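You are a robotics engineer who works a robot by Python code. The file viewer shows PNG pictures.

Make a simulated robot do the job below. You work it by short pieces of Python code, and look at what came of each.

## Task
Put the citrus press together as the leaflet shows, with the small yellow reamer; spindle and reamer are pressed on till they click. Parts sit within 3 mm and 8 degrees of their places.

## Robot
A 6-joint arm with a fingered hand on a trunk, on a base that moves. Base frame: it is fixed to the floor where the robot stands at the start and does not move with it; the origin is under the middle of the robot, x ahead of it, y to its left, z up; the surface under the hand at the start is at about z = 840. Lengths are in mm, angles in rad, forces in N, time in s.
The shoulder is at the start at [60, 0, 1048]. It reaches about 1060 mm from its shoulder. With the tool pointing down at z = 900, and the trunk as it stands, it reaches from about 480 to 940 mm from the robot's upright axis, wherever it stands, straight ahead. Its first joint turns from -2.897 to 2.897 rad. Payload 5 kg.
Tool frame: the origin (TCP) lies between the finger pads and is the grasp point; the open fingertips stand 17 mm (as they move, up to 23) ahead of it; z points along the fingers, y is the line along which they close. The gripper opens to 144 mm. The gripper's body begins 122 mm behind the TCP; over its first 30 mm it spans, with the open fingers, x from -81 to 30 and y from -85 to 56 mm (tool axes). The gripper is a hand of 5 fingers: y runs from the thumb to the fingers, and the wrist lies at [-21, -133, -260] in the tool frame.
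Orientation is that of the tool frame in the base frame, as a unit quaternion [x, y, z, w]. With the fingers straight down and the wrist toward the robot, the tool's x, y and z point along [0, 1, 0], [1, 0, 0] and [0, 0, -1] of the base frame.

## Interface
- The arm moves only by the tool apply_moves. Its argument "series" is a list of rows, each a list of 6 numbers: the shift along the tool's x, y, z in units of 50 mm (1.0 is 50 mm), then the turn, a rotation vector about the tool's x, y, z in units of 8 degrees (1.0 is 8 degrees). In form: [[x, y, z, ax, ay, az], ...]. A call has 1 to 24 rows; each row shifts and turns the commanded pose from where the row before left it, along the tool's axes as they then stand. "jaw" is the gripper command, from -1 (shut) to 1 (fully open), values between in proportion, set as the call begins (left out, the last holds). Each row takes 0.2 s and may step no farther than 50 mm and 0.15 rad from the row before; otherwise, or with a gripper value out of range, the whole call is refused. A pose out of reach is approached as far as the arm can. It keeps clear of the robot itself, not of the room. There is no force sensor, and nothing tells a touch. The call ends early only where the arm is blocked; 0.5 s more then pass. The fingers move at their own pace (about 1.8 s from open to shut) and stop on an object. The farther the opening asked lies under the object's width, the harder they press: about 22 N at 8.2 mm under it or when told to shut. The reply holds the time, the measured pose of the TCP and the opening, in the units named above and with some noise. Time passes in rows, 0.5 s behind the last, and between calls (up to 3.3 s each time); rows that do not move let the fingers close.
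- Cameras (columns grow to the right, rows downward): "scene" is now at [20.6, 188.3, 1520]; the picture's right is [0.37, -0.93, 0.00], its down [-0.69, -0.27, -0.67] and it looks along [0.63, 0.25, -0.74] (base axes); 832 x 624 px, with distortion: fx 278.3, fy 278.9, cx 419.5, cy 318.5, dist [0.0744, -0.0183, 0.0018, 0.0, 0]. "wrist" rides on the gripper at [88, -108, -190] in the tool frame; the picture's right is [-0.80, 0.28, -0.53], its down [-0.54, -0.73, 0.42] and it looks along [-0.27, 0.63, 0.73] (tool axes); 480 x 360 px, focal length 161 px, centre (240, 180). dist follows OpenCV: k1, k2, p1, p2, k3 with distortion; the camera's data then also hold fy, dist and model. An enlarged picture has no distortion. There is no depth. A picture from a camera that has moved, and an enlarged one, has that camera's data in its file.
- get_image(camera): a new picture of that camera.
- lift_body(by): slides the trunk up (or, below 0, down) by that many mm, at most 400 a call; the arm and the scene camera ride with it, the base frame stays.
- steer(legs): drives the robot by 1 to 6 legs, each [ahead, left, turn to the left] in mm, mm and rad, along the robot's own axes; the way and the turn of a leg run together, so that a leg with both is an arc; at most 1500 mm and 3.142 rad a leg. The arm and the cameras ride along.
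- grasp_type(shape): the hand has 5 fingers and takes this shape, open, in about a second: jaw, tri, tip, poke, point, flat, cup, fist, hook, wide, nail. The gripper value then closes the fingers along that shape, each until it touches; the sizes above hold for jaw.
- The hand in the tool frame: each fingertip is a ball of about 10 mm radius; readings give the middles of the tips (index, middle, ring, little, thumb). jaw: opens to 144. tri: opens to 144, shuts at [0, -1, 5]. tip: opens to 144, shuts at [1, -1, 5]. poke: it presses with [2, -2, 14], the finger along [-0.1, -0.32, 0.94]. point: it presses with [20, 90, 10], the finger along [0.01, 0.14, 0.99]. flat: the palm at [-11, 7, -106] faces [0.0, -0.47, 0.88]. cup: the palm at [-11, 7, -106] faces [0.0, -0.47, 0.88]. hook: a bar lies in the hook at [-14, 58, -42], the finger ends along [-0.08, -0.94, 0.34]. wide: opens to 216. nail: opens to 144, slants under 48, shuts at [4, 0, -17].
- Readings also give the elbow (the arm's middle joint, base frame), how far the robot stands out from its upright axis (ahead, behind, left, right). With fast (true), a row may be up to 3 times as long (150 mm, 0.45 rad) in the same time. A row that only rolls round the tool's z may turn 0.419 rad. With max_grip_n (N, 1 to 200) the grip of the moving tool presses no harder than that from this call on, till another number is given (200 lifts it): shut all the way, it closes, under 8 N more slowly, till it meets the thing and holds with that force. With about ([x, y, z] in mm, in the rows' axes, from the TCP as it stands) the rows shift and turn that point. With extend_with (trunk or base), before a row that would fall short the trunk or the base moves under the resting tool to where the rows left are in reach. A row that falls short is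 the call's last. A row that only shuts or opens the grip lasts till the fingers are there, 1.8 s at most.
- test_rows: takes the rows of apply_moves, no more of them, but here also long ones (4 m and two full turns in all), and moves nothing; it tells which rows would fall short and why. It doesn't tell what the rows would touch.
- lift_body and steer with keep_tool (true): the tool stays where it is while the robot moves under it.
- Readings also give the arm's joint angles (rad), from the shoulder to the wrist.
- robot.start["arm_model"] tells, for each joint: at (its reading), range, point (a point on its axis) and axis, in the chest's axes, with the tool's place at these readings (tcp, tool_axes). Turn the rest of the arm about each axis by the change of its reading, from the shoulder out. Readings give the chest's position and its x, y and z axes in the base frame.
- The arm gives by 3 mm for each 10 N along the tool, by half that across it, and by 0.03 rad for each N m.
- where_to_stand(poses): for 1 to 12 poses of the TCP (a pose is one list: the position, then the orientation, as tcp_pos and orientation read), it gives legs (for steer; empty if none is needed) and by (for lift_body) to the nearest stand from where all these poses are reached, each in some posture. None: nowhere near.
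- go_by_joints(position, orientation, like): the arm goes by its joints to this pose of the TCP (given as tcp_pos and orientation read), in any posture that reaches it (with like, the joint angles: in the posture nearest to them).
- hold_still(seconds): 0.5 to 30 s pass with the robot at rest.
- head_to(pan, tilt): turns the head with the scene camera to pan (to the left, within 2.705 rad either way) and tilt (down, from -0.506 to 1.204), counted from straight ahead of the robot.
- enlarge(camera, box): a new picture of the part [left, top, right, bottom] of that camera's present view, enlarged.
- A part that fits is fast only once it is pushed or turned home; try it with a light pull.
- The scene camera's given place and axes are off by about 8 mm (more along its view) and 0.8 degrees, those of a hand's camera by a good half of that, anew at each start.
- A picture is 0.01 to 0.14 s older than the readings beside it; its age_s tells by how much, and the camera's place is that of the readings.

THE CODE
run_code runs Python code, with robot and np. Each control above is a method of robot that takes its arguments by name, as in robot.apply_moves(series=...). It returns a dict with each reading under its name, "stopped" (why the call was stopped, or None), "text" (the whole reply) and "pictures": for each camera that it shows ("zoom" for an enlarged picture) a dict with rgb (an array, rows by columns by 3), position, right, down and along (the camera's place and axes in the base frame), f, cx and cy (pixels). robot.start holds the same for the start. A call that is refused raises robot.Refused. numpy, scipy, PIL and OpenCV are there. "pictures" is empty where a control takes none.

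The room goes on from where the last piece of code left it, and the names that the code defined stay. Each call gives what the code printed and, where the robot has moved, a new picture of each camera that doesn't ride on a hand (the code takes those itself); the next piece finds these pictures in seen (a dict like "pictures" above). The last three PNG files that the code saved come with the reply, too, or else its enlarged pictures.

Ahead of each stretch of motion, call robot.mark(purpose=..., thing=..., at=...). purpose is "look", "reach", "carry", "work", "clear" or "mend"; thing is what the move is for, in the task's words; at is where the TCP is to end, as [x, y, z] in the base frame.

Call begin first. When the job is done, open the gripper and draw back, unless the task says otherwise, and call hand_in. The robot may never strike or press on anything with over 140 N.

Request:
begin()

```text
The code runs in /workdir/runs/start0.
time_s: 0.0
tcp_pos: [524.8, 42.5, 1108.8]
orientation: [0.708, 0.707, -0.001, 0.0]
opening: 143.8
shape: jaw
fingertips: [[9.4, 81.5, 4.7], [-15.8, 83.0, 6.1], [-39.0, 82.6, 0.6], [-61.5, 79.9, -26.8], [-0.2, -83.0, 3.5]]
joint angles: [-0.065, -0.337, 0.0, 2.065, -0.291, 0.897, -0.145]
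elbow: [-21.7, -6.2, 1394.5]
trunk travel left (down, up): [-457.0, 133.0]
robot x, y, heading: [-2.4, -3.2, 0.003]
stands out: [632.0, 319.0, 319.0, 319.0]
chest position: [-0.3, -0.1, 1048.4]
chest axes: [[1.0, 0.0, -0.0003], [0.0, 1.0, -0.0005], [0.0003, 0.0005, 1.0]]
head pan, tilt: [0.377, 0.831]
at 0 s; pictures: scene
```

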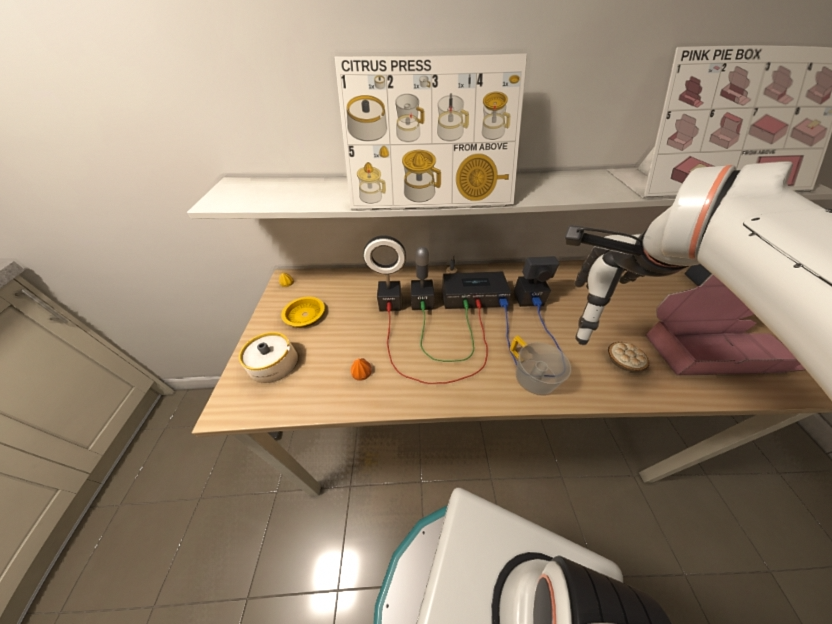

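```python
from PIL import Image
import cv2
print(robot.start.keys())
print(robot.start['arm_model'])
def save(im,name):
    Image.fromarray(np.asarray(im).astype(np.uint8)).save(name)
r=robot.enlarge(camera='scene',box=[330,50,530,210]); z=r['pictures']['zoom']; print(z.keys(), z['rgb'].shape); save(z['rgb'],'leaf.png')
r=robot.enlarge(camera='scene',box=[225,260,385,390]); z=r['pictures']['zoom']; save(z['rgb'],'left.png')
r=robot.enlarge(camera='scene',box=[430,240,610,400]); z=r['pictures']['zoom']; save(z['rgb'],'right.png')
print(r['text'])
```

```text
dict_keys(['stopped', 'text', 'time_s', 'tcp_pos', 'orientation', 'opening', 'shape', 'fingertips', 'joint angles', 'elbow', 'trunk travel left (down, up)', 'robot x, y, heading', 'stands out', 'chest position', 'chest axes', 'head pan, tilt', 'pictures', 'arm_model'])
{'at': [-0.06458, -0.33755, 0.0, 2.06507, -0.29199, 0.89727, -0.14469], 'range': [[-2.86234, 2.86234], [-1.46608, 2.05949], [0.0, 0.0], [0.03491, 2.56563], [-2.86234, 2.86234], [-2.86234, 2.86234], [-3.00197, 3.00197]], 'point': [[59.7, -0.4, -171.4], [59.7, -0.5, 0.3], [24.5, -2.8, 100.4], [-20.5, -5.8, 347.0], [115.0, 2.9, 365.2], [390.0, 20.7, 321.8], [432.1, 20.7, 265.9]], 'axis': [[0.0003, 0.0005, -1.0], [-0.0645, 0.9979, 0.0004], [0.0, 0.0, 0.0], [-0.0645, 0.9979, 0.0004], [0.9857, 0.0638, -0.1557], [0.4008, 0.8571, -0.3237], [0.6021, 0.0004, -0.7984]], 'slides': [False, False, False, False, False, False, False], 'tcp': [523.4, 42.1, 61.6], 'tool_axes': [[0.0, 1.0, 0.0005], [1.0, 0.0, 0.0004], [0.0004, 0.0005, -1.0]]}
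dict_keys(['position', 'right', 'down', 'along', 'f', 'cx', 'cy', 'age_s', 'rgb']) (627, 832, 3)
3.95 times; it has an f, cx and cy of its own
at 0 s; pictures: leaf.png, left.png, right.png
```

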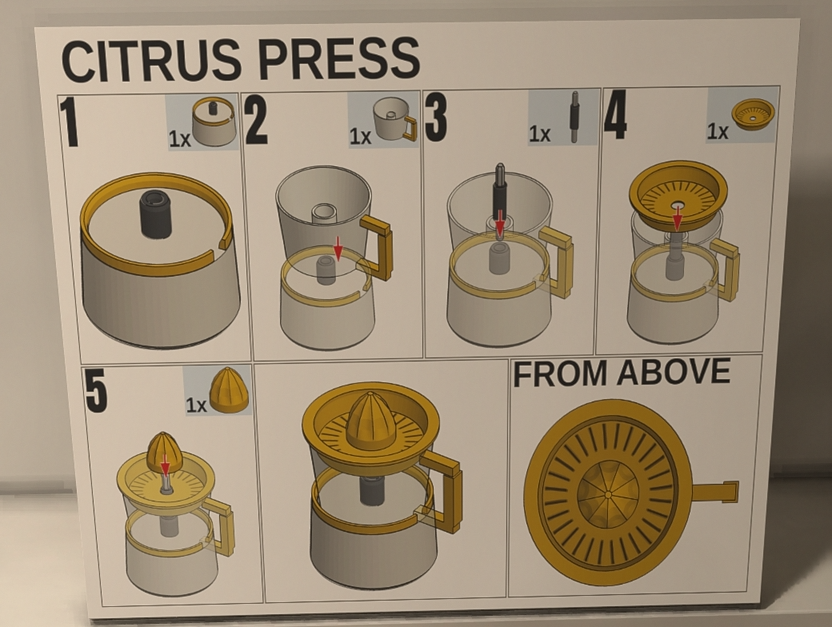

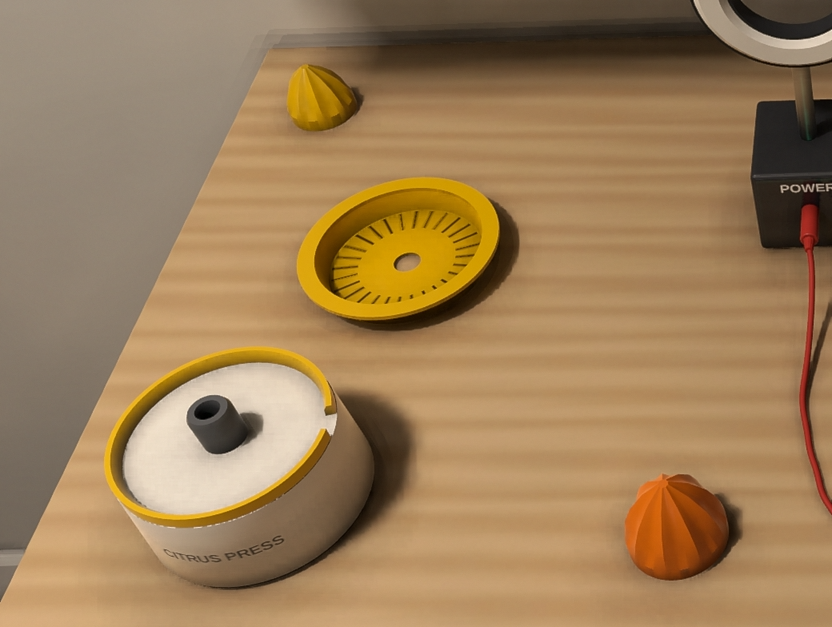

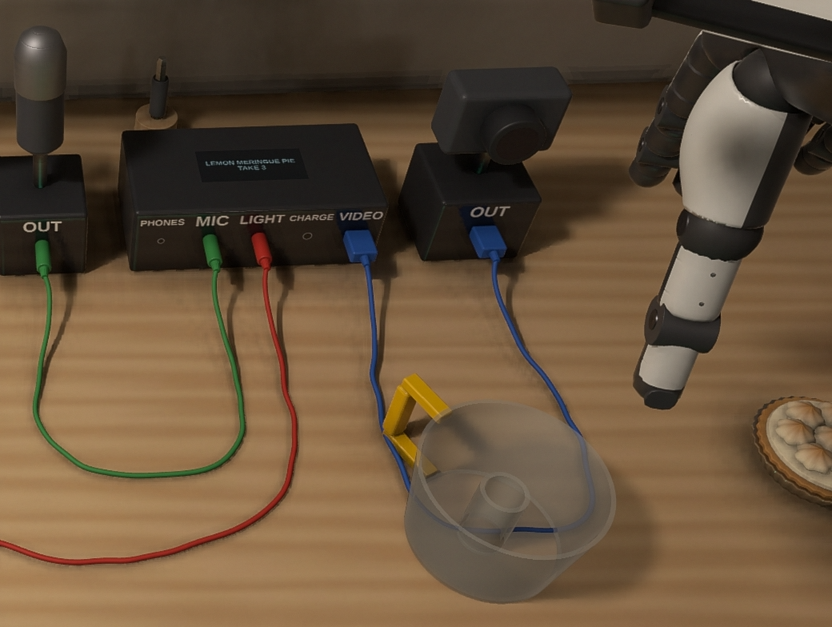

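```python
r=robot.enlarge(camera='scene',box=[340,68,440,145]); save(r['pictures']['zoom']['rgb'],'a.png')
r=robot.enlarge(camera='scene',box=[425,68,525,145]); save(r['pictures']['zoom']['rgb'],'b.png')
r=robot.enlarge(camera='scene',box=[345,135,450,210]); save(r['pictures']['zoom']['rgb'],'c.png')
```

```text
at 0 s; pictures: a.png, b.png, c.png
```

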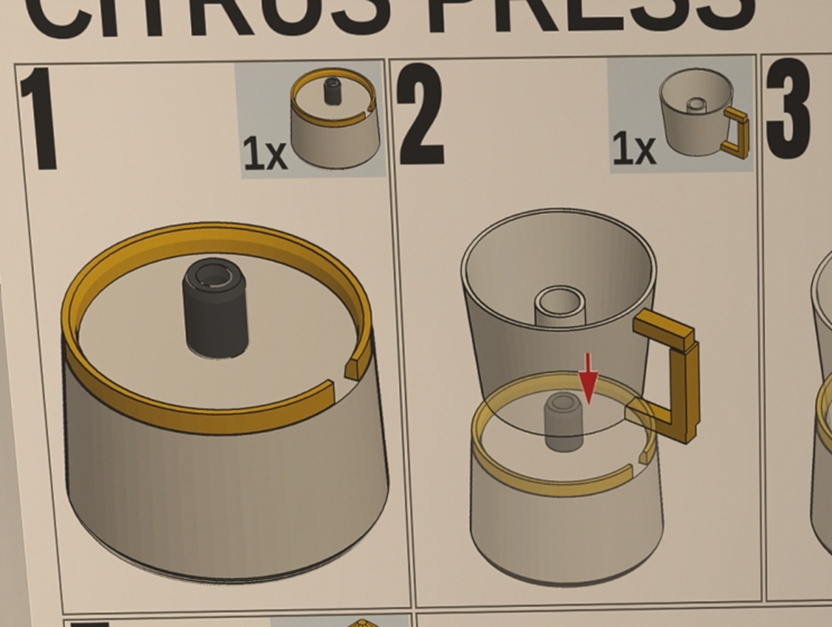

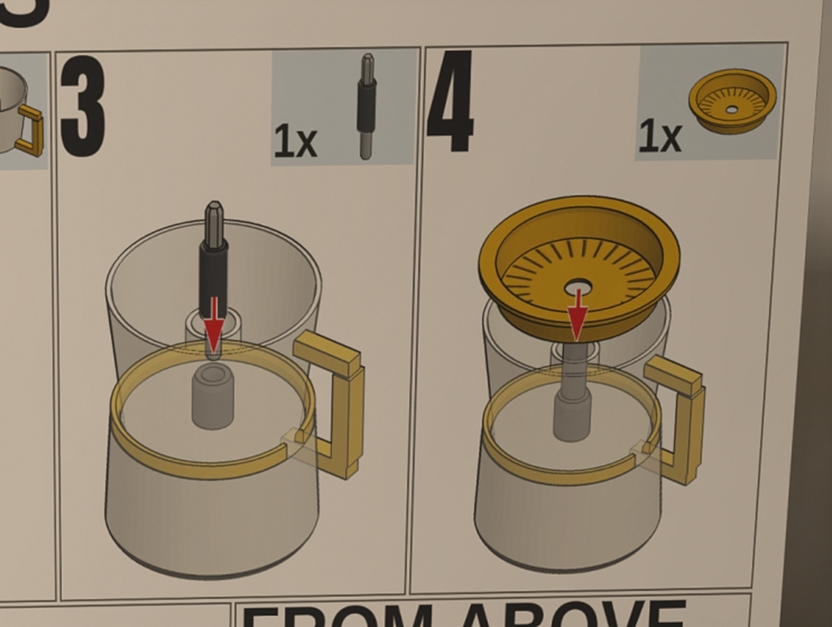

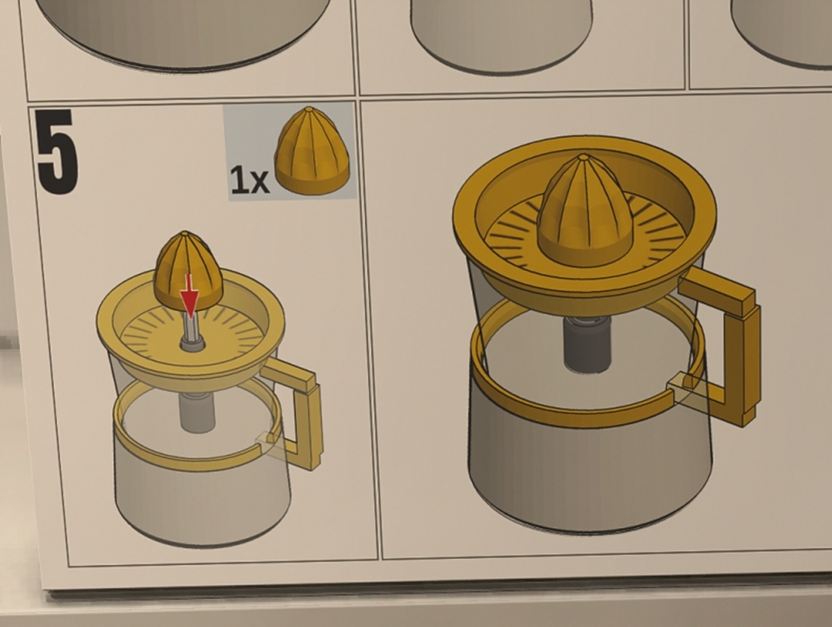

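```python
r=robot.enlarge(camera='scene',box=[425,240,485,285]); save(r['pictures']['zoom']['rgb'],'a.png'); Zsp=r['pictures']['zoom']
r=robot.enlarge(camera='scene',box=[495,325,595,400]); save(r['pictures']['zoom']['rgb'],'b.png'); Zjug=r['pictures']['zoom']
r=robot.enlarge(camera='scene',box=[228,320,318,390]); save(r['pictures']['zoom']['rgb'],'c.png'); Zbase=r['pictures']['zoom']
print({k:v for k,v in Zsp.items() if k!='rgb'})
print({k:v for k,v in robot.start['pictures']['scene'].items() if k!='rgb'})
print(robot.start['pictures'].keys())
```

```text
{'position': array([  20.6,  188.3, 1520. ]), 'right': array([ 3.681e-01, -9.298e-01,  3.000e-04]), 'down': array([-0.6869, -0.2722, -0.6739]), 'along': array([ 0.6267,  0.2479, -0.7388]), 'f': 3879.0, 'cx': -76.7, 'cy': 1089.1, 'age_s': 0.033}
{'position': array([  20.6,  188.3, 1520. ]), 'right': array([ 3.681e-01, -9.298e-01,  3.000e-04]), 'down': array([-0.6869, -0.2722, -0.6739]), 'along': array([ 0.6267,  0.2479, -0.7388]), 'f': 278.3, 'cx': 419.5, 'cy': 318.5, 'fy': 278.9, 'dist': array([ 0.0744, -0.0183,  0.0018,  0.    ,  0.    ]), 'model': 'radial', 'age_s': 0.033}
dict_keys(['scene', 'wrist'])
at 0 s; pictures: a.png, b.png, c.png
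```

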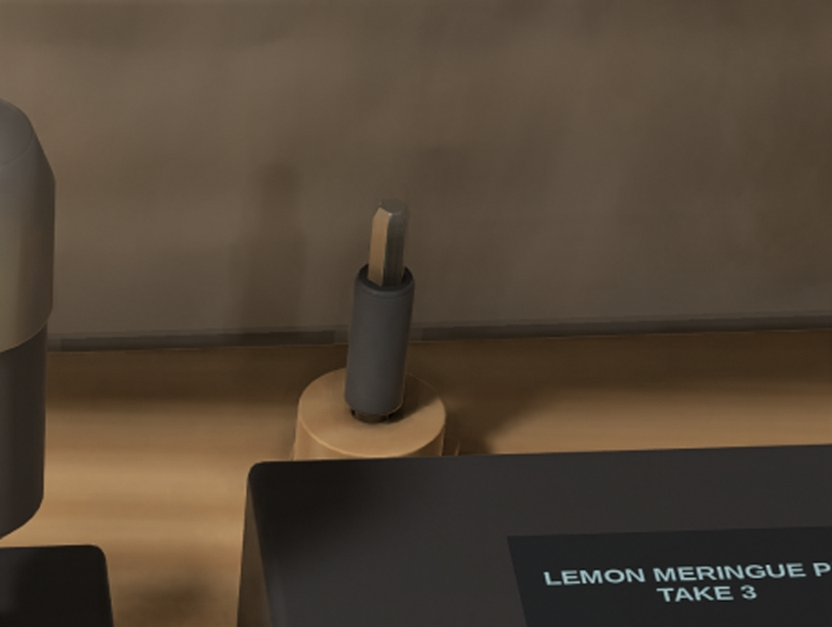

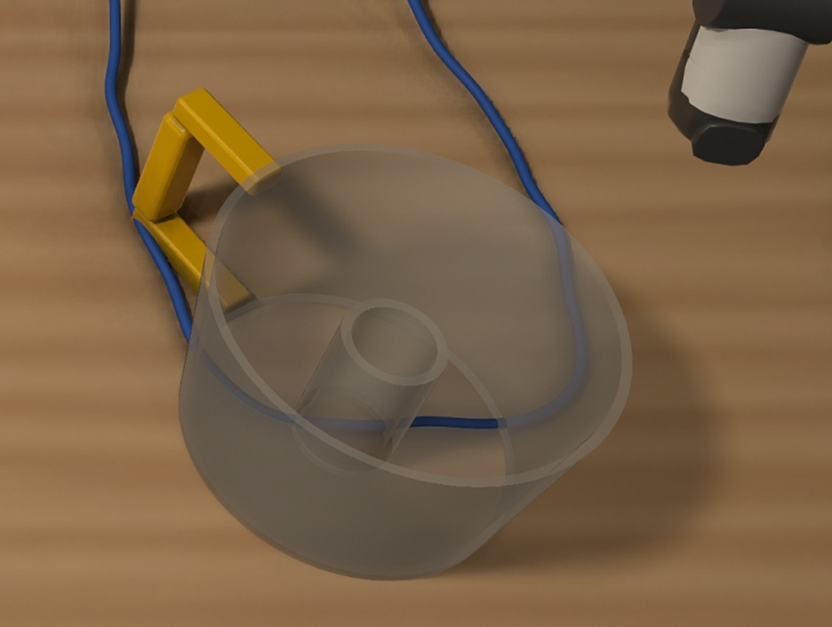

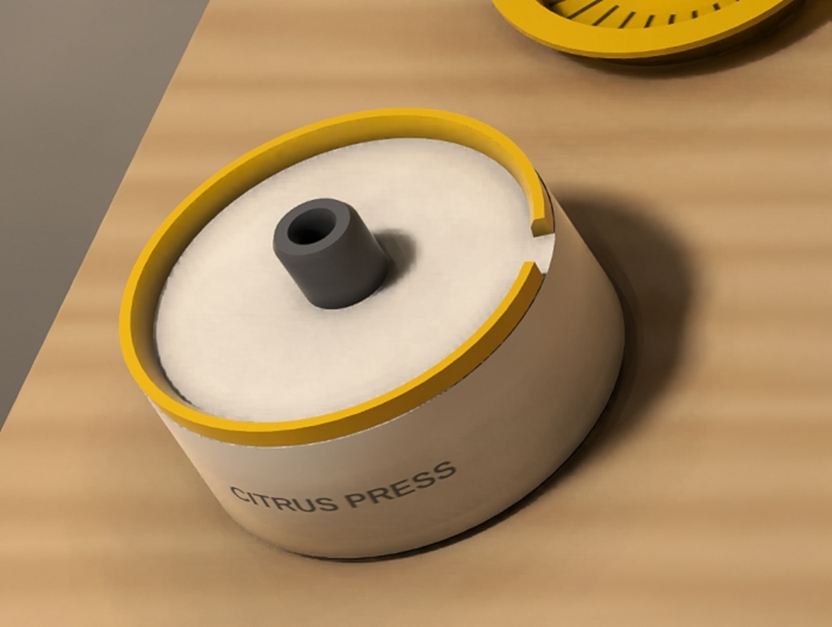

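```python
from scipy.spatial.transform import Rotation as Rot
from scipy.optimize import least_squares
np.set_printoptions(precision=2,suppress=True,linewidth=150)
def camR(c):
    R=np.array([c['right'],c['down'],c['along']],float)
    u,s,vt=np.linalg.svd(R); return u@vt
def ray(c,u,v):
    if 'dist' in c and c['dist'] is not None:
        K=np.array([[c['f'],0,c['cx']],[0,c.get('fy',c['f']),c['cy']],[0,0,1]])
        p=cv2.undistortPointsIter(np.array([[[u,v]]],float),K,np.array(c['dist'],float),None,None,(3,100,1e-9))[0,0]
        d=np.array([p[0],p[1],1])
    else:
        d=np.array([(u-c['cx'])/c['f'],(v-c['cy'])/c['f'],1])
    d=camR(c).T@d
    return np.array(c['position'],float),d/np.linalg.norm(d)
def atz(c,u,v,z):
    o,d=ray(c,u,v); return o+d*(z-o[2])/d[2]
def proj(c,P):
    P=np.atleast_2d(np.array(P,float))
    q=(P-np.array(c['position']))@camR(c).T
    x=q[:,0]/q[:,2]; y=q[:,1]/q[:,2]
    if 'dist' in c and c['dist'] is not None:
        k1,k2,p1,p2,k3=c['dist']; r2=x*x+y*y; rad=1+k1*r2+k2*r2**2+k3*r2**3
        x,y=x*rad+2*p1*x*y+p2*(r2+2*x*x), y*rad+p1*(r2+2*y*y)+2*p2*x*y
    return np.stack([c['f']*x+c['cx'],c.get('fy',c['f'])*y+c['cy']],1)
def tri(rays):
    A=np.zeros((3,3));b=np.zeros(3)
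    for o,d in rays:
        M=np.eye(3)-np.outer(d,d);A+=M;b+=M@o
    p=np.linalg.solve(A,b)
    return p,[np.linalg.norm((np.eye(3)-np.outer(d,d))@(p-o)) for o,d in rays]
S0=robot.start['pictures']['scene']; W0=robot.start['pictures']['wrist']
print({k:v for k,v in W0.items() if k!='rgb'})
save(cv2.resize(W0['rgb'],None,fx=2,fy=2,interpolation=cv2.INTER_CUBIC),'a.png')
for n,uv in dict(tFL=(192,433),tBL=(273,270),tFR=(820,410),base=(270,364),strainer=(304,314),yel=(286,283),orange=(361,372),jug=(538,376),sw1=(446,308),sw2=(511,305)).items():
    print(n,atz(S0,*uv,840))
```

```text
{'position': array([ 415.5,  131.2, 1297.7]), 'right': array([ 0.28, -0.8 ,  0.53]), 'down': array([-0.73, -0.54, -0.42]), 'along': array([ 0.63, -0.27, -0.73]), 'f': 161.2, 'cx': 240.0, 'cy': 180.0, 'age_s': 0.042}
tFL [ 68.82 776.63 840.  ]
tBL [ 624.75 1032.57  840.  ]
tFR [ 678.9  -589.71  840.  ]
base [280.71 745.6  840.  ]
strainer [475.36 780.14 840.  ]
yel [581.03 937.61 840.  ]
orange [349.13 494.28 840.  ]
jug [519.29  35.3  840.  ]
sw1 [675.95 349.99 840.  ]
sw2 [771.55 147.51 840.  ]
at 0 s; pictures: a.png
```

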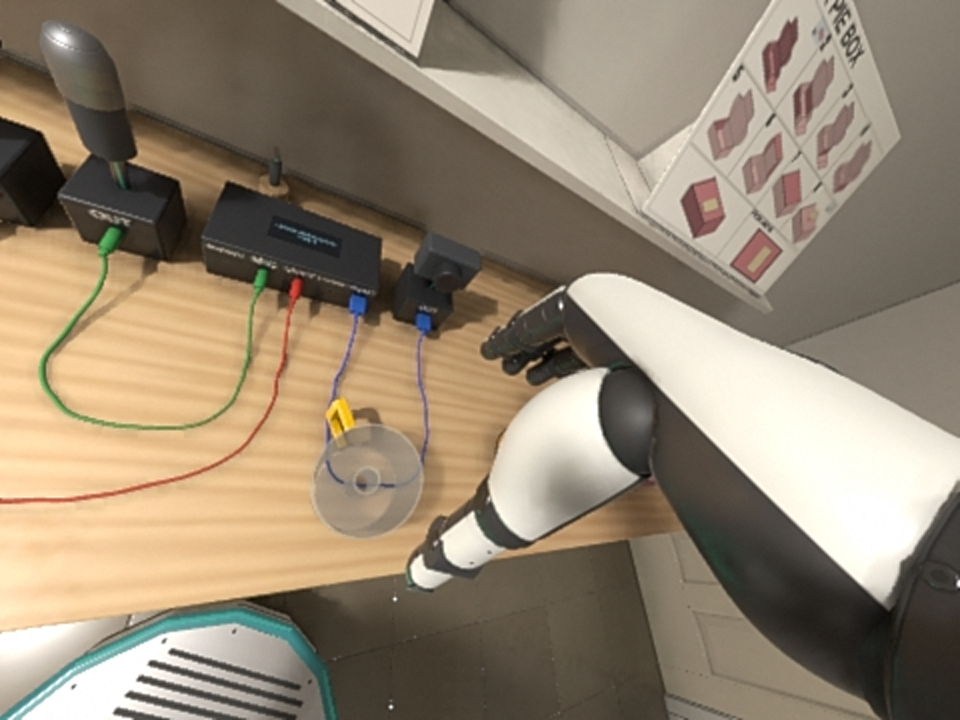

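```python
def zoom(cam,box,name=None):
    z=robot.enlarge(camera=cam,box=[int(b) for b in box])['pictures']['zoom']
    if name: save(z['rgb'],name)
    return z
Wjug=zoom('wrist',[135,190,235,275],'a.png')
Wsp=zoom('wrist',[105,60,175,112],'b.png')
Ssh=zoom('scene',[170,150,430,345],'c.png')
print({k:v for k,v in Wjug.items() if k!='rgb'})
```

```text
{'position': array([ 415.5,  131.2, 1297.7]), 'right': array([ 0.28, -0.8 ,  0.53]), 'down': array([-0.73, -0.54, -0.42]), 'along': array([ 0.63, -0.27, -0.73]), 'f': 682.9, 'cx': 472.9, 'cy': -42.4, 'age_s': 0.042}
at 0 s; pictures: a.png, b.png, c.png
```

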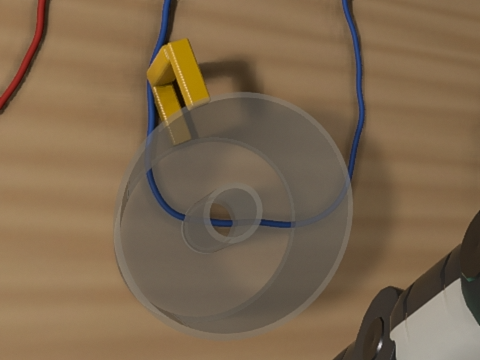

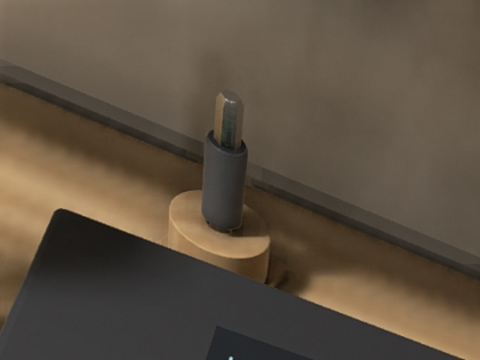

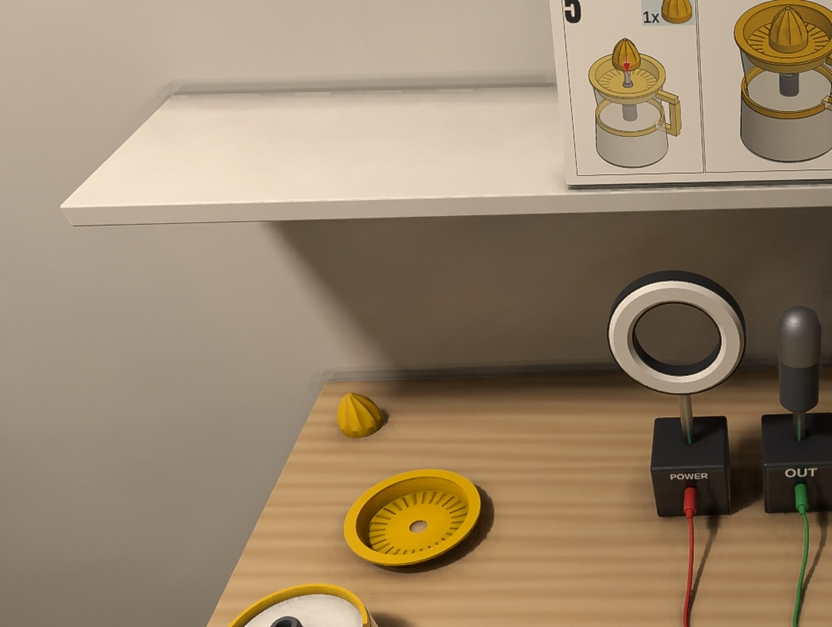

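```python
ang=np.arctan2(0.408,0.913)
def T(p):
    p=np.array(p,float); c,s=np.cos(ang),np.sin(ang)
    return np.array([c*p[0]+s*p[1],-s*p[0]+c*p[1],p[2]])
def show(n,rs):
    p,e=tri(rs); print(n,p,'T',T(p),np.round(e,1)); return p
show('sp top',[ray(Zsp,392,205),ray(Wsp,230,96)])
show('sp shoulder',[ray(Zsp,385,278),ray(Wsp,226,141)])
show('holder top',[ray(Zsp,372,413),ray(Wsp,220,223)])
show('switch BL',[ray(Zsp,253,465),ray(Wsp,58,210)])
show('jug tube top',[ray(Zjug,394,342),ray(Wjug,233,212)])
show('jug handle tip L',[ray(Zjug,177,103),ray(Wjug,165,44)])
show('jug handle tip R',[ray(Zjug,203,88),ray(Wjug,187,38)])
show('mic top',[ray(S0,422,249),ray(W0,62/2,30/2)])
show('leaflet BR',[ray(S0,514,204),ray(W0,419/2,57/2)])
show('pink leaflet BL',[ray(S0,644,197),ray(W0,643/2,211/2)])
show('green plug',[ray(S0,466,302),ray(W0,262/2,277/2)])
for n,uv in dict(shelfFLtop=(61,207),shelfBL=(175,95),shelfFLbot=(72,226)).items():
    for z in (1150,1170,1190,1210): print(n,z,T(atz(Ssh,*uv,z)))
print('table BL',T(atz(Ssh,328,383,840)))
```

```text
sp top [795.85 373.43 972.53] T [878.96  16.24 972.53] [0.5 0.5]
sp shoulder [795.68 373.41 952.42] T [878.79  16.29 952.42] [1.4 1.4]
holder top [797.11 373.83 911.4 ] T [880.27  16.09 911.4 ] [2.5 2.5]
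switch BL [725.59 383.83 943.46] T [819.05  54.39 943.46] [1.5 1.5]
jug tube top [509.6   51.76 899.13] T [ 486.38 -160.66  899.13] [8.7 8.7]
jug handle tip L [560.5  130.94 925.03] T [ 565.15 -109.14  925.03] [8.5 8.5]
jug handle tip R [569.59 123.72 924.99] T [ 570.5  -119.43  924.99] [8.1 8.1]
mic top [ 639.51  425.7  1077.01] T [ 757.55  127.74 1077.01] [1. 1.]
leaflet BR [ 715.71  222.42 1198.66] T [ 744.18  -88.94 1198.66] [5.4 5.4]
pink leaflet BL [ 986.79  -92.57 1155.98] T [ 863.16 -487.12 1155.98] [6.9 6.9]
green plug [651.42 285.07 918.76] T [711.04  -5.51 918.76] [3.9 3.9]
shelfFLtop 1150 [ 829.11  731.36 1150.  ]
shelfFLtop 1170 [ 789.46  700.66 1170.  ]
shelfFLtop 1190 [ 749.81  669.97 1190.  ]
shelfFLtop 1210 [ 710.17  639.28 1210.  ]
shelfBL 1150 [1053.63  729.82 1150.  ]
shelfBL 1170 [1001.85  699.21 1170.  ]
shelfBL 1190 [ 950.06  668.6  1190.  ]
shelfBL 1210 [ 898.28  637.99 1210.  ]
shelfFLbot 1150 [ 797.25  707.36 1150.  ]
shelfFLbot 1170 [ 759.32  677.97 1170.  ]
shelfFLbot 1190 [ 721.4   648.57 1190.  ]
shelfFLbot 1210 [ 683.47  619.17 1210.  ]
table BL [993.65 677.47 840.  ]
at 0 s; pictures: none, as the robot has not moved
```

```python
def pose(r):
    return np.array(r['tcp_pos'],float),Rot.from_quat(r['orientation']).as_matrix()
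p0,R0=pose(robot.start)
tips=np.array(robot.start['fingertips'])@R0.T+p0
Sth=zoom('scene',[555,215,705,355]); Wth=zoom('wrist',[190,120,420,310])
from PIL import ImageDraw
def overlay(c,pts=(),curves=(),name=None,scale=1,balls=()):
    im=Image.fromarray(c['rgb'].astype(np.uint8))
    if scale!=1: im=im.resize((int(im.width*scale),int(im.height*scale)),Image.BICUBIC)
    d=ImageDraw.Draw(im)
    f=lambda q:(q+0.5)*scale-0.5
    for P in pts:
        u,v=f(proj(c,P)[0]); d.line([u-4,v,u+4,v],fill=(255,0,0)); d.line([u,v-4,u,v+4],fill=(255,0,0))
    for C in curves:
        q=f(proj(c,C))
        for a in q: d.point([a[0],a[1]],fill=(0,255,255))
    for P,rad in balls:
        P=np.array(P,float); n=P-np.array(c['position']); n/=np.linalg.norm(n)
        a=np.cross(n,[0.3,0.2,1]);a/=np.linalg.norm(a);b=np.cross(n,a)
        t=np.linspace(0,2*np.pi,60)[:,None]
        for q in f(proj(c,P+rad*(np.cos(t)*a+np.sin(t)*b))): d.point([q[0],q[1]],fill=(0,255,0))
    if name: im.save(name)
    return im
overlay(Sth,tips,name='a.png',balls=[(t,10) for t in tips])
overlay(Wth,tips,name='b.png',scale=2,balls=[(t,10) for t in tips])
Sfull=zoom('scene',[0,0,832,624],'c.png')
print({k:v for k,v in Sfull.items() if k!='rgb'})
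```

```text
{'position': array([  20.6,  188.3, 1520. ]), 'right': array([ 0.37, -0.93,  0.  ]), 'down': array([-0.69, -0.27, -0.67]), 'along': array([ 0.63,  0.25, -0.74]), 'f': 290.6, 'cx': 420.3, 'cy': 321.4, 'age_s': 0.033}
at 0 s; pictures: a.png, b.png, c.png
```

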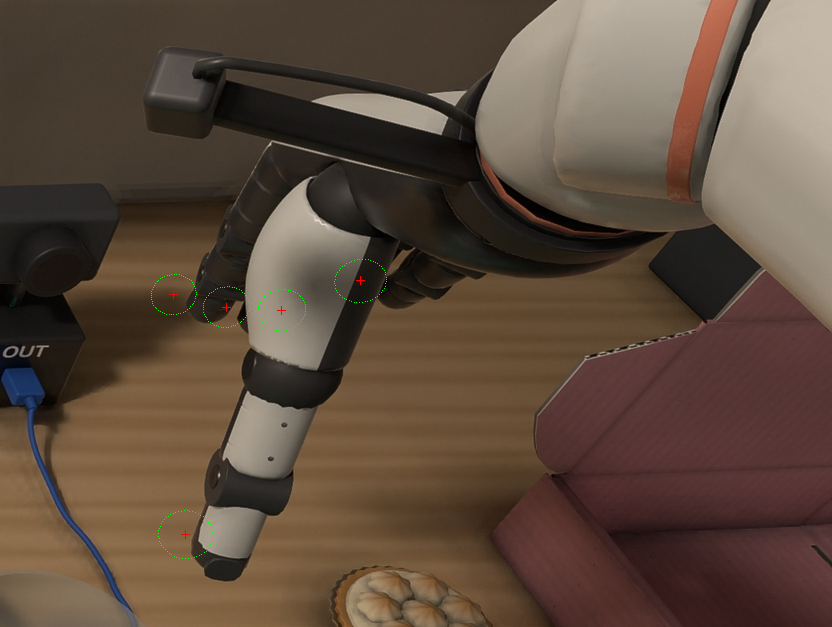

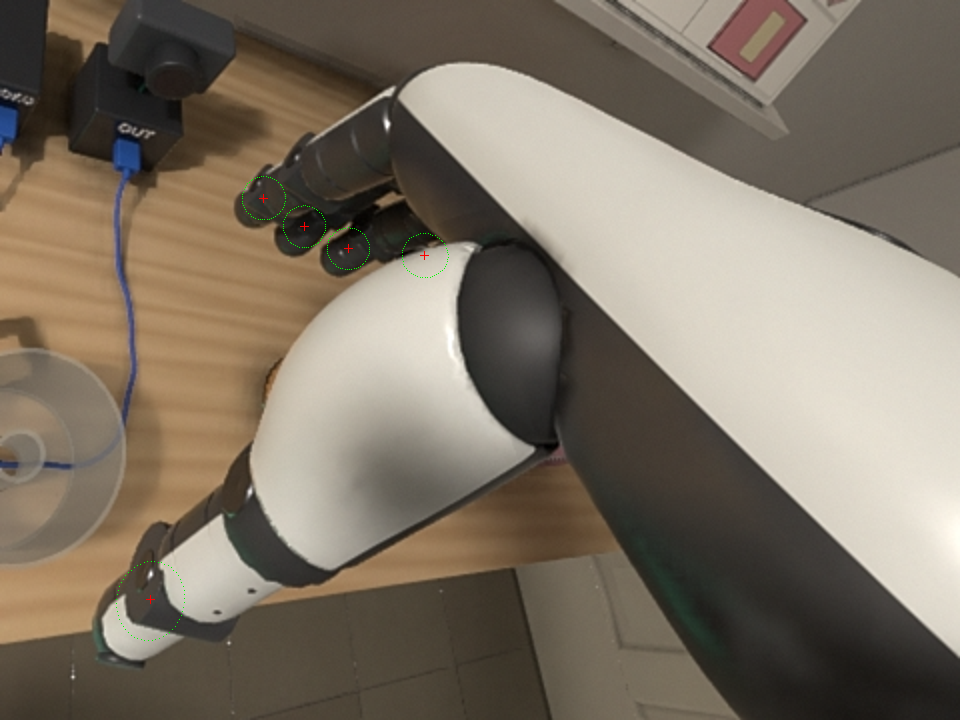

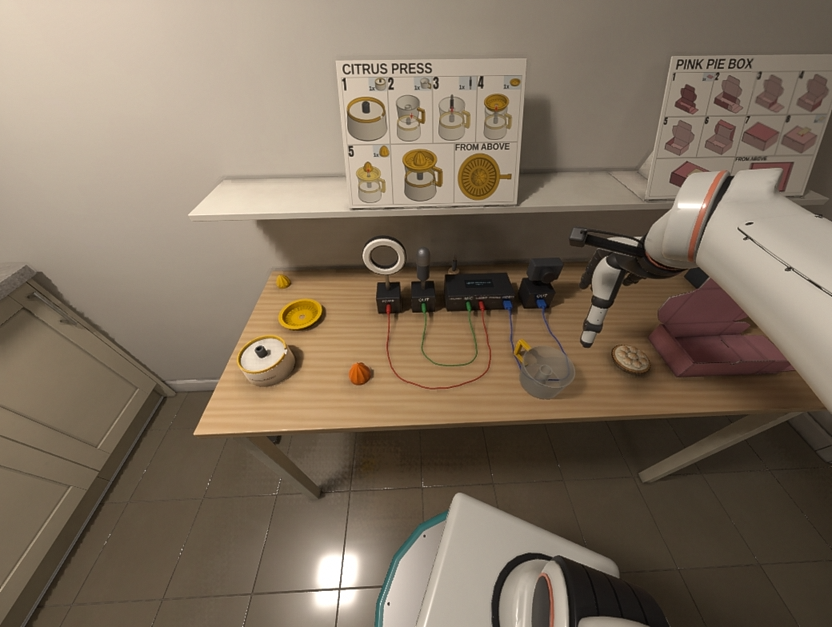

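```python
def circ(cx,cy,z,r,n=120,a0=0,a1=2*np.pi):
    t=np.linspace(a0,a1,n,endpoint=False); return np.stack([cx+r*np.cos(t),cy+r*np.sin(t),np.full(n,z)],1)
def fitcirc(c,uvs,z):
    P=np.array([atz(c,u,v,z) for u,v in uvs])[:,:2]
    A=np.c_[2*P,np.ones(len(P))]; s=np.linalg.lstsq(A,(P**2).sum(1),rcond=None)[0]
    r=np.sqrt(s[2]+s[0]**2+s[1]**2); return np.array([s[0],s[1],z,r]),np.round(np.linalg.norm(P-s[:2],axis=1)-r,1)
jr=[(360,144),(270,166),(207,262),(250,382),(350,457),(480,487),(590,452),(632,365),(590,252),(480,171)]
jb=[(179,398),(205,480),(280,550),(385,580),(460,564)]
for z in (910,920,930): print('S rim',*fitcirc(Zjug,jr,z))
print('S bot',*fitcirc(Zjug,jb,840))
wr=[(245,92),(352,205),(225,338),(118,230),(160,128),(320,125),(320,292),(145,300)]
for z in (910,920,930): print('W rim',*fitcirc(Wjug,wr,z))
wb=[(205,138),(294,220),(270,165),(255,298),(113,235)]
print('W bot',*fitcirc(Wjug,wb,843))
br=[(400,108),(490,123),(533,170),(120,320),(135,378),(240,429),(350,409),(460,355),(190,200),(290,133)]
for z in (900,910,920): print('base rim',*fitcirc(Zbase,br,z))
bb=[(260,545),(340,561),(440,547),(540,489),(605,410),(625,340)]
print('base bot',*fitcirc(Zbase,bb,842))
for z in (905,915):
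    c,_=fitcirc(Zbase,br,z)
    for uv in [(533,223),(549,218),(525,261),(537,263)]:
        p=atz(Zbase,*uv,z); print(z,p,np.degrees(np.arctan2(p[1]-c[1],p[0]-c[0])),np.linalg.norm(p[:2]-c[:2]))
for cam,uvs,rr in ((Zjug,[(177,103),(203,88),(252,191),(281,171)],jr),(Wjug,[(165,44),(187,38),(188,106),(210,99)],wr)):
    c,_=fitcirc(cam,rr,920)
    for uv in uvs:
        p=atz(cam,*uv,912); print(p,np.degrees(np.arctan2(p[1]-c[1],p[0]-c[0])),np.linalg.norm(p[:2]-c[:2]))
```

```text
S rim [517.2   40.43 910.    62.92] [-0.2 -0.7 -0.3  1.   0.3 -0.5 -0.6 -0.3  1.   0.2]
S rim [509.05  42.86 920.    61.89] [-0.2 -0.7 -0.3  1.   0.2 -0.5 -0.6 -0.3  0.9  0.2]
S rim [500.91  45.28 930.    60.86] [-0.2 -0.7 -0.3  1.   0.2 -0.5 -0.6 -0.3  0.9  0.2]
S bot [513.7   41.11 840.    52.73] [ 0.  -0.1  0.2 -0.1  0. ]
W rim [513.13  58.08 910.    61.26] [ 0.6 -0.2  0.4 -0.2 -0.2 -0.3 -0.  -0.1]
W rim [510.61  59.97 920.    59.68] [ 0.6 -0.2  0.4 -0.2 -0.2 -0.3 -0.  -0.1]
W rim [508.09  61.85 930.    58.1 ] [ 0.6 -0.2  0.4 -0.2 -0.2 -0.2 -0.  -0.1]
W bot [511.05  59.91 843.    51.7 ] [ 0.5  1.  -1.2 -0.3 -0. ]
base rim [289.93 742.9  900.    59.5 ] [-0.   1.1 -0.1  0.7  0.9  0.5 -1.6  0.2 -1.4 -0.4]
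base rim [285.58 733.96 910.    58.54] [-0.   1.1 -0.1  0.7  0.9  0.5 -1.6  0.2 -1.4 -0.4]
base rim [281.24 725.01 920.    57.58] [-0.   1.1 -0.1  0.7  0.9  0.5 -1.6  0.1 -1.4 -0.4]
base bot [285.48 736.19 842.    63.18] [ 0.3 -0.7  0.5  0.  -0.2  0.1]
905 [320.57 692.85 905.  ] -54.25035033587809 56.168045094232234
905 [323.9  689.58 905.  ] -53.49898332022321 60.768521512762895
905 [308.14 685.69 905.  ] -68.87464394495173 56.54515180005831
905 [308.86 681.86 905.  ] -69.5436690070764 60.37905222274443
915 [315.69 684.64 915.  ] -54.25035033587689 55.25474354798579
915 [318.97 681.43 915.  ] -53.49898332022213 59.780415471906295
915 [303.46 677.6  915.  ] -68.87464394495026 55.62571843745665
915 [304.17 673.83 915.  ] -69.54366900707495 59.39727901587135
[569.24 121.47 912.  ] 52.56420401864942 99.00541439106185
[578.86 114.44 912.  ] 45.72170400340766 99.98065178296864
[541.65  93.62 912.  ] 57.292029579212944 60.325953643324624
[553.23  86.01 912.  ] 44.33421491737133 61.75758108696738
[568.16 139.38 912.  ] 54.06779790816456 98.07355697716929
[577.29 131.54 912.  ] 47.02559059985425 97.82333812000634
[544.42 111.2  912.  ] 56.5739512309969 61.38313467704785
[553.37 103.22 912.  ] 45.327630613991424 60.82382423357436
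at 0 s; pictures: none, as the robot has not moved
```

```python
AM=robot.start['arm_model']
q_at=np.array(AM['at']); PT=np.array(AM['point']); AX=np.array(AM['axis']); RNG=np.array(AM['range'])
TA=np.array(AM['tool_axes']).T
ACT=[0,1,3,4,5,6]
def fk(q,chest=(0,0,1048.4),head=0.0,links=False):
    R=np.eye(3); t=np.zeros(3); L=[]
    for i in range(7):
        L.append(R@PT[i]+t)
        if i==2: continue
        a=AX[i]/np.linalg.norm(AX[i]); Ri=Rot.from_rotvec(a*(q[i]-q_at[i])).as_matrix()
        t=t+R@(PT[i]-Ri@PT[i]); R=R@Ri
    Rh=Rot.from_euler('z',head).as_matrix(); c=np.array(chest,float)
    p=Rh@(R@np.array(AM['tcp'])+t)+c; Rt=Rh@R@TA
    if links: return p,Rt,[Rh@l+c for l in L]
    return p,Rt
def ik(p,R,q0,chest=(0,0,1048.4),head=0.0):
    def f(x):
        q=np.array(q0,float); q[ACT]=x; pp,RR=fk(q,chest,head)
        return np.r_[pp-p,200*Rot.from_matrix(R.T@RR).as_rotvec()]
    lo,hi=RNG[ACT,0],RNG[ACT,1]
    s=least_squares(f,np.clip(np.array(q0)[ACT],lo+1e-4,hi-1e-4),bounds=(lo,hi))
    q=np.array(q0,float); q[ACT]=s.x; return q,np.linalg.norm(s.fun)
def Rdown(h,pitch=0,roll=0):
    # h: heading of tool y (deg, base frame); pitch tips z toward +y ; roll tips z toward -x (x rises)
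    h=np.radians(h); y=np.array([np.cos(h),np.sin(h),0]); z=np.array([0,0,-1.]); x=np.cross(y,z)
    R=np.stack([x,y,z],1)
    return R@Rot.from_rotvec([0,np.radians(roll),0]).as_matrix()@Rot.from_rotvec([-np.radians(pitch),0,0]).as_matrix()
print(Rdown(0),Rdown(0,0,30)[:,2],Rdown(0,0,30)[:,0],Rdown(0,30,0)[:,2])
def iB(u,v,z): 
    c,s=np.cos(ang),np.sin(ang); return np.array([c*u-s*v,s*u+c*v,z])
def walk(poses,q,chest=(0,0,1048.4),head=0,n=8,verbose=True):
    out=[]
    p,R=fk(q,chest,head)
    for P,RR in poses:
        rv=Rot.from_matrix(R.T@RR).as_rotvec(); worst=0
        for s in np.linspace(0,1,n+1)[1:]:
            q,e=ik(p+(np.array(P)-p)*s,R@Rot.from_rotvec(rv*s).as_matrix(),q,chest,head); worst=max(worst,e)
        p,R=np.array(P,float),RR; out.append(q)
        if verbose: print(np.round(P),q,'err %.1f'%worst)
    return out
for h in (0,95,105,-75):
    print('h',h); walk([((514,55,960),Rdown(h)),((514,55,900),Rdown(h))],q_at)
```

```text
[[ 0.  1.  0.]
 [ 1.  0.  0.]
 [ 0.  0. -1.]] [ 0.    0.5  -0.87] [0.   0.87 0.5 ] [ 0.5   0.   -0.87]
h 0
[514  55 960] [-0.11 -0.24  0.    2.36 -0.29  0.44  0.13] err 0.0
[514  55 900] [-0.11 -0.14  0.    2.44 -0.38  0.24  0.33] err 0.0
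h 95
[514  55 960] [ 0.15  0.22  0.    1.86  0.19  1.55 -2.52] err 0.0
[514  55 900] [ 0.15  0.3   0.    1.92  0.27  1.42 -2.56] err 0.0
h 105
[514  55 960] [ 0.13  0.27  0.    1.79  0.09  1.68 -2.67] err 0.0
[514  55 900] [ 0.13  0.35  0.    1.84  0.17  1.53 -2.69] err 0.0
h -75
[514  55 960] [-0.42  0.08  0.    2.04 -1.1   1.46  1.61] err 0.0
[514  55 900] [-0.42  0.16  0.    2.1  -1.09  1.32  1.76] err 0.0
at 0 s; pictures: none, as the robot has not moved
```

```python
r=robot.get_image(camera='wrist'); print(r.keys(), r['text'])
for i in range(3):
    c=robot.get_image(camera='wrist')['pictures']['wrist']; print(np.array(c['position']).tolist(),np.array(c['along']).tolist())
from scipy.spatial.transform import Slerp
ST={'p':p0.copy(),'R':Rdown(0),'last':robot.start}
def plan(wps,vmax=45,wmax=0.14,blend=40,p=None,R=None,ease=True):
    P=[ST['p'] if p is None else np.array(p,float)]+[np.array(w[0],float) for w in wps]
    Rs=[ST['R'] if R is None else R]
    for w in wps: Rs.append(Rs[-1] if w[1] is None else w[1])
    # dense polyline, in 'row time'
    dp=[P[0]];dq=[Rot.from_matrix(Rs[0]).as_quat()];tt=[0.]
    for i in range(len(P)-1):
        rv=Rot.from_matrix(Rs[i].T@Rs[i+1]).as_rotvec(); L=np.linalg.norm(P[i+1]-P[i])
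        v=wps[i][2] if len(wps[i])>2 else vmax
        dur=max(L/v,np.linalg.norm(rv)/wmax,1e-3); n=max(2,int(np.ceil(dur*20)))
        for s in np.linspace(0,1,n+1)[1:]:
            dp.append(P[i]+s*(P[i+1]-P[i])); q=Rot.from_matrix(Rs[i]@Rot.from_rotvec(rv*s).as_matrix()).as_quat()
            dq.append(q if q@dq[-1]>0 else -q); tt.append(tt[-1]+dur/n)
    dp=np.array(dp);dq=np.array(dq);tt=np.array(tt); Tt=tt[-1]
    w=min(1.6,max(Tt*0.5,0.2)) if ease else 0.01   # moving-average window: rounds corners, eases in and out
    N=max(1,int(np.ceil(Tt+w-1e-6)))
    out=[]
    for t in np.linspace(0,Tt+w,N+1)[1:]:
        ts=np.clip(np.linspace(t-w,t,21),0,Tt)
        pp=np.array([np.interp(ts,tt,dp[:,k]).mean() for k in range(3)])
        qq=np.array([np.interp(ts,tt,dq[:,k]).mean() for k in range(4)])
        out.append((pp,Rot.from_quat(qq).as_matrix()))
    return out
def torows(path,p=None,R=None):
    p=ST['p'] if p is None else p; R=ST['R'] if R is None else R; rows=[]
    for pp,RR in path:
        rows.append(np.r_[R.T@(pp-p)/50,Rot.from_matrix(R.T@RR).as_rotvec()/np.radians(8)].tolist()); p,R=pp,RR
    return rows
def report(r):
    ST['last']=r; p,R=pose(r)
    print('t',r['time_s'],'tcp',p,'dp',p-ST['p'],'drot(deg,world)',np.degrees(Rot.from_matrix(R@ST['R'].T).as_rotvec()),'open',r['opening'],'stopped',r['stopped'])
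    print('   q',r['joint angles'],'chest',r['chest position'])
def run(path,**kw):
    rows=torows(path); nch=int(np.ceil(len(rows)/24)); k=int(np.ceil(len(rows)/nch)); r=None
    for i in range(0,len(rows),k):
        r=robot.apply_moves(series=rows[i:i+k],**kw)
        ST['p'],ST['R']=path[min(i+k,len(rows))-1]
        if r['stopped']:
            print('STOPPED',r['text']); break
    report(r); return r
def go(wps,vmax=45,wmax=0.14,**kw): return run(plan(wps,vmax,wmax),**kw)
def test(wps,vmax=45,wmax=0.14):
    path=plan(wps,vmax,wmax); rows=torows(path); print(len(rows),'rows'); print(robot.test_rows(series=rows[:24])['text'])
def grip(jaw,**kw):
    r=robot.apply_moves(series=[[0]*6],jaw=jaw,**kw); report(r); print('   tips',r['fingertips']); return r
def sync(r):
    ST['p'],ST['R']=pose(r); ST['last']=r
test([((514,55,975),Rdown(100)),((514,55,905),None)])
```

```text
dict_keys(['stopped', 'text', 'taken', 'pictures']) taken
[415.5, 131.2, 1297.7] [0.6261, -0.2685, -0.732]
[415.5, 131.2, 1297.7] [0.6261, -0.2685, -0.732]
[415.5, 131.2, 1297.7] [0.6261, -0.2685, -0.732]
16 rows
every row is in reach
fingertips at the last pose, as now bent (base frame): [[490.0, 133.0, 901.0], [514.0, 139.0, 900.0], [537.0, 144.0, 906.0], [559.0, 145.0, 932.0], [527.0, -27.0, 902.0]]
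at 0 s; pictures: scene
```

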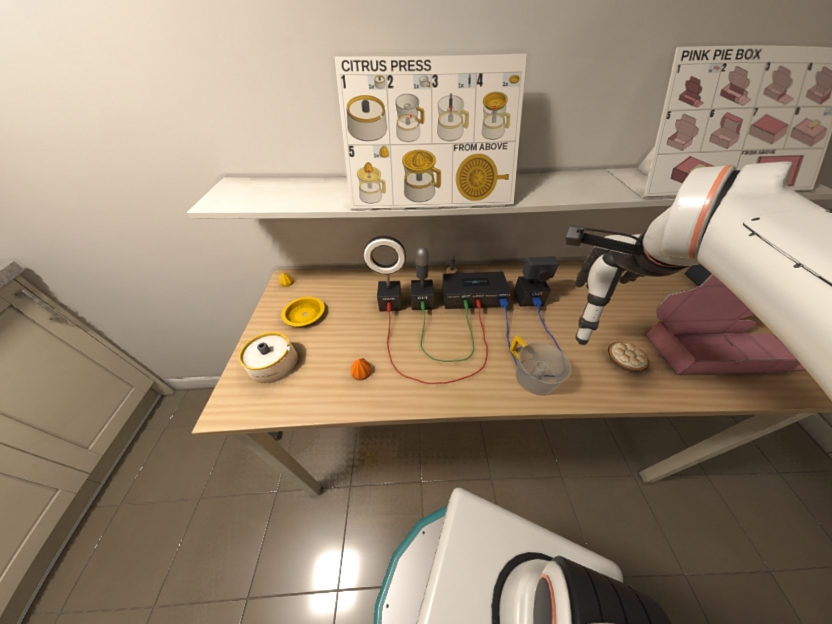

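```python
def zoomat(cam,P,w=139,name=None,full=None):
    full=full or robot.get_image(camera=cam)['pictures'][cam]
    u,v=proj(full,P)[0]; H,W=full['rgb'].shape[:2]; h=w*0.75
    l=np.clip(u-w/2,0,W-w); t=np.clip(v-h/2,0,H-h)
    return zoom(cam,[l,t,l+w,t+h],name)
def tiles(cam,x0,y0,x1,y1,w):
    out=[]; h=int(w*0.75)
    for t in np.linspace(y0,y1-h,int(np.ceil((y1-y0-h)/(h*0.8)))+1):
        for l in np.linspace(x0,x1-w,int(np.ceil((x1-x0-w)/(w*0.8)))+1):
            out.append(zoom(cam,[l,t,l+w,t+h]))
    return out
V={}
V['S0']=dict(full=S0,tiles=tiles('scene',170,40,700,450,138),cam='scene')
V['W0']=dict(full=W0,tiles=tiles('wrist',0,0,400,330,100),cam='wrist',tool=(p0,R0))
print(len(V['S0']['tiles']),len(V['W0']['tiles']))
Zstr=zoomat('scene',(475,780,850),80); Zyel=zoomat('scene',(581,938,860),60)
robot.mark(purpose='reach',thing='jug',at=[514,55,906])
r=robot.grasp_type(shape='tri'); print(r['fingertips'],r['opening'])
JUG=np.array([514,55,0.])
Rj=Rdown(100)
r=go([(JUG+Rj[:,0]*3+[0,0,965],Rj)])
W1=robot.get_image(camera='wrist')['pictures']['wrist']; save(cv2.resize(W1['rgb'],None,fx=2,fy=2,interpolation=cv2.INTER_CUBIC),'a.png')
W1j=zoomat('wrist',(514,55,890),150,'b.png')
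S1j=zoomat('scene',(514,55,920),150,'c.png')
```

```text
25 30
[[13.0, 81.9, 5.0], [-12.7, 82.2, 6.1], [-36.7, -10.0, -75.9], [-51.9, -12.3, -80.2], [-0.2, -83.0, 3.5]] 143.4
t 5.1 tcp [509.9  54.2 965.4] dp [-1.15 -0.28  0.4 ] drot(deg,world) [ 0.33  0.14 -0.24] open 142.6 stopped None
   q [0.152, 0.229, 0.0, 1.834, 0.141, 1.628, -2.606] chest [0.2, -0.2, 1048.4]
at 5 s; pictures: scene, a.png, b.png, c.png
```

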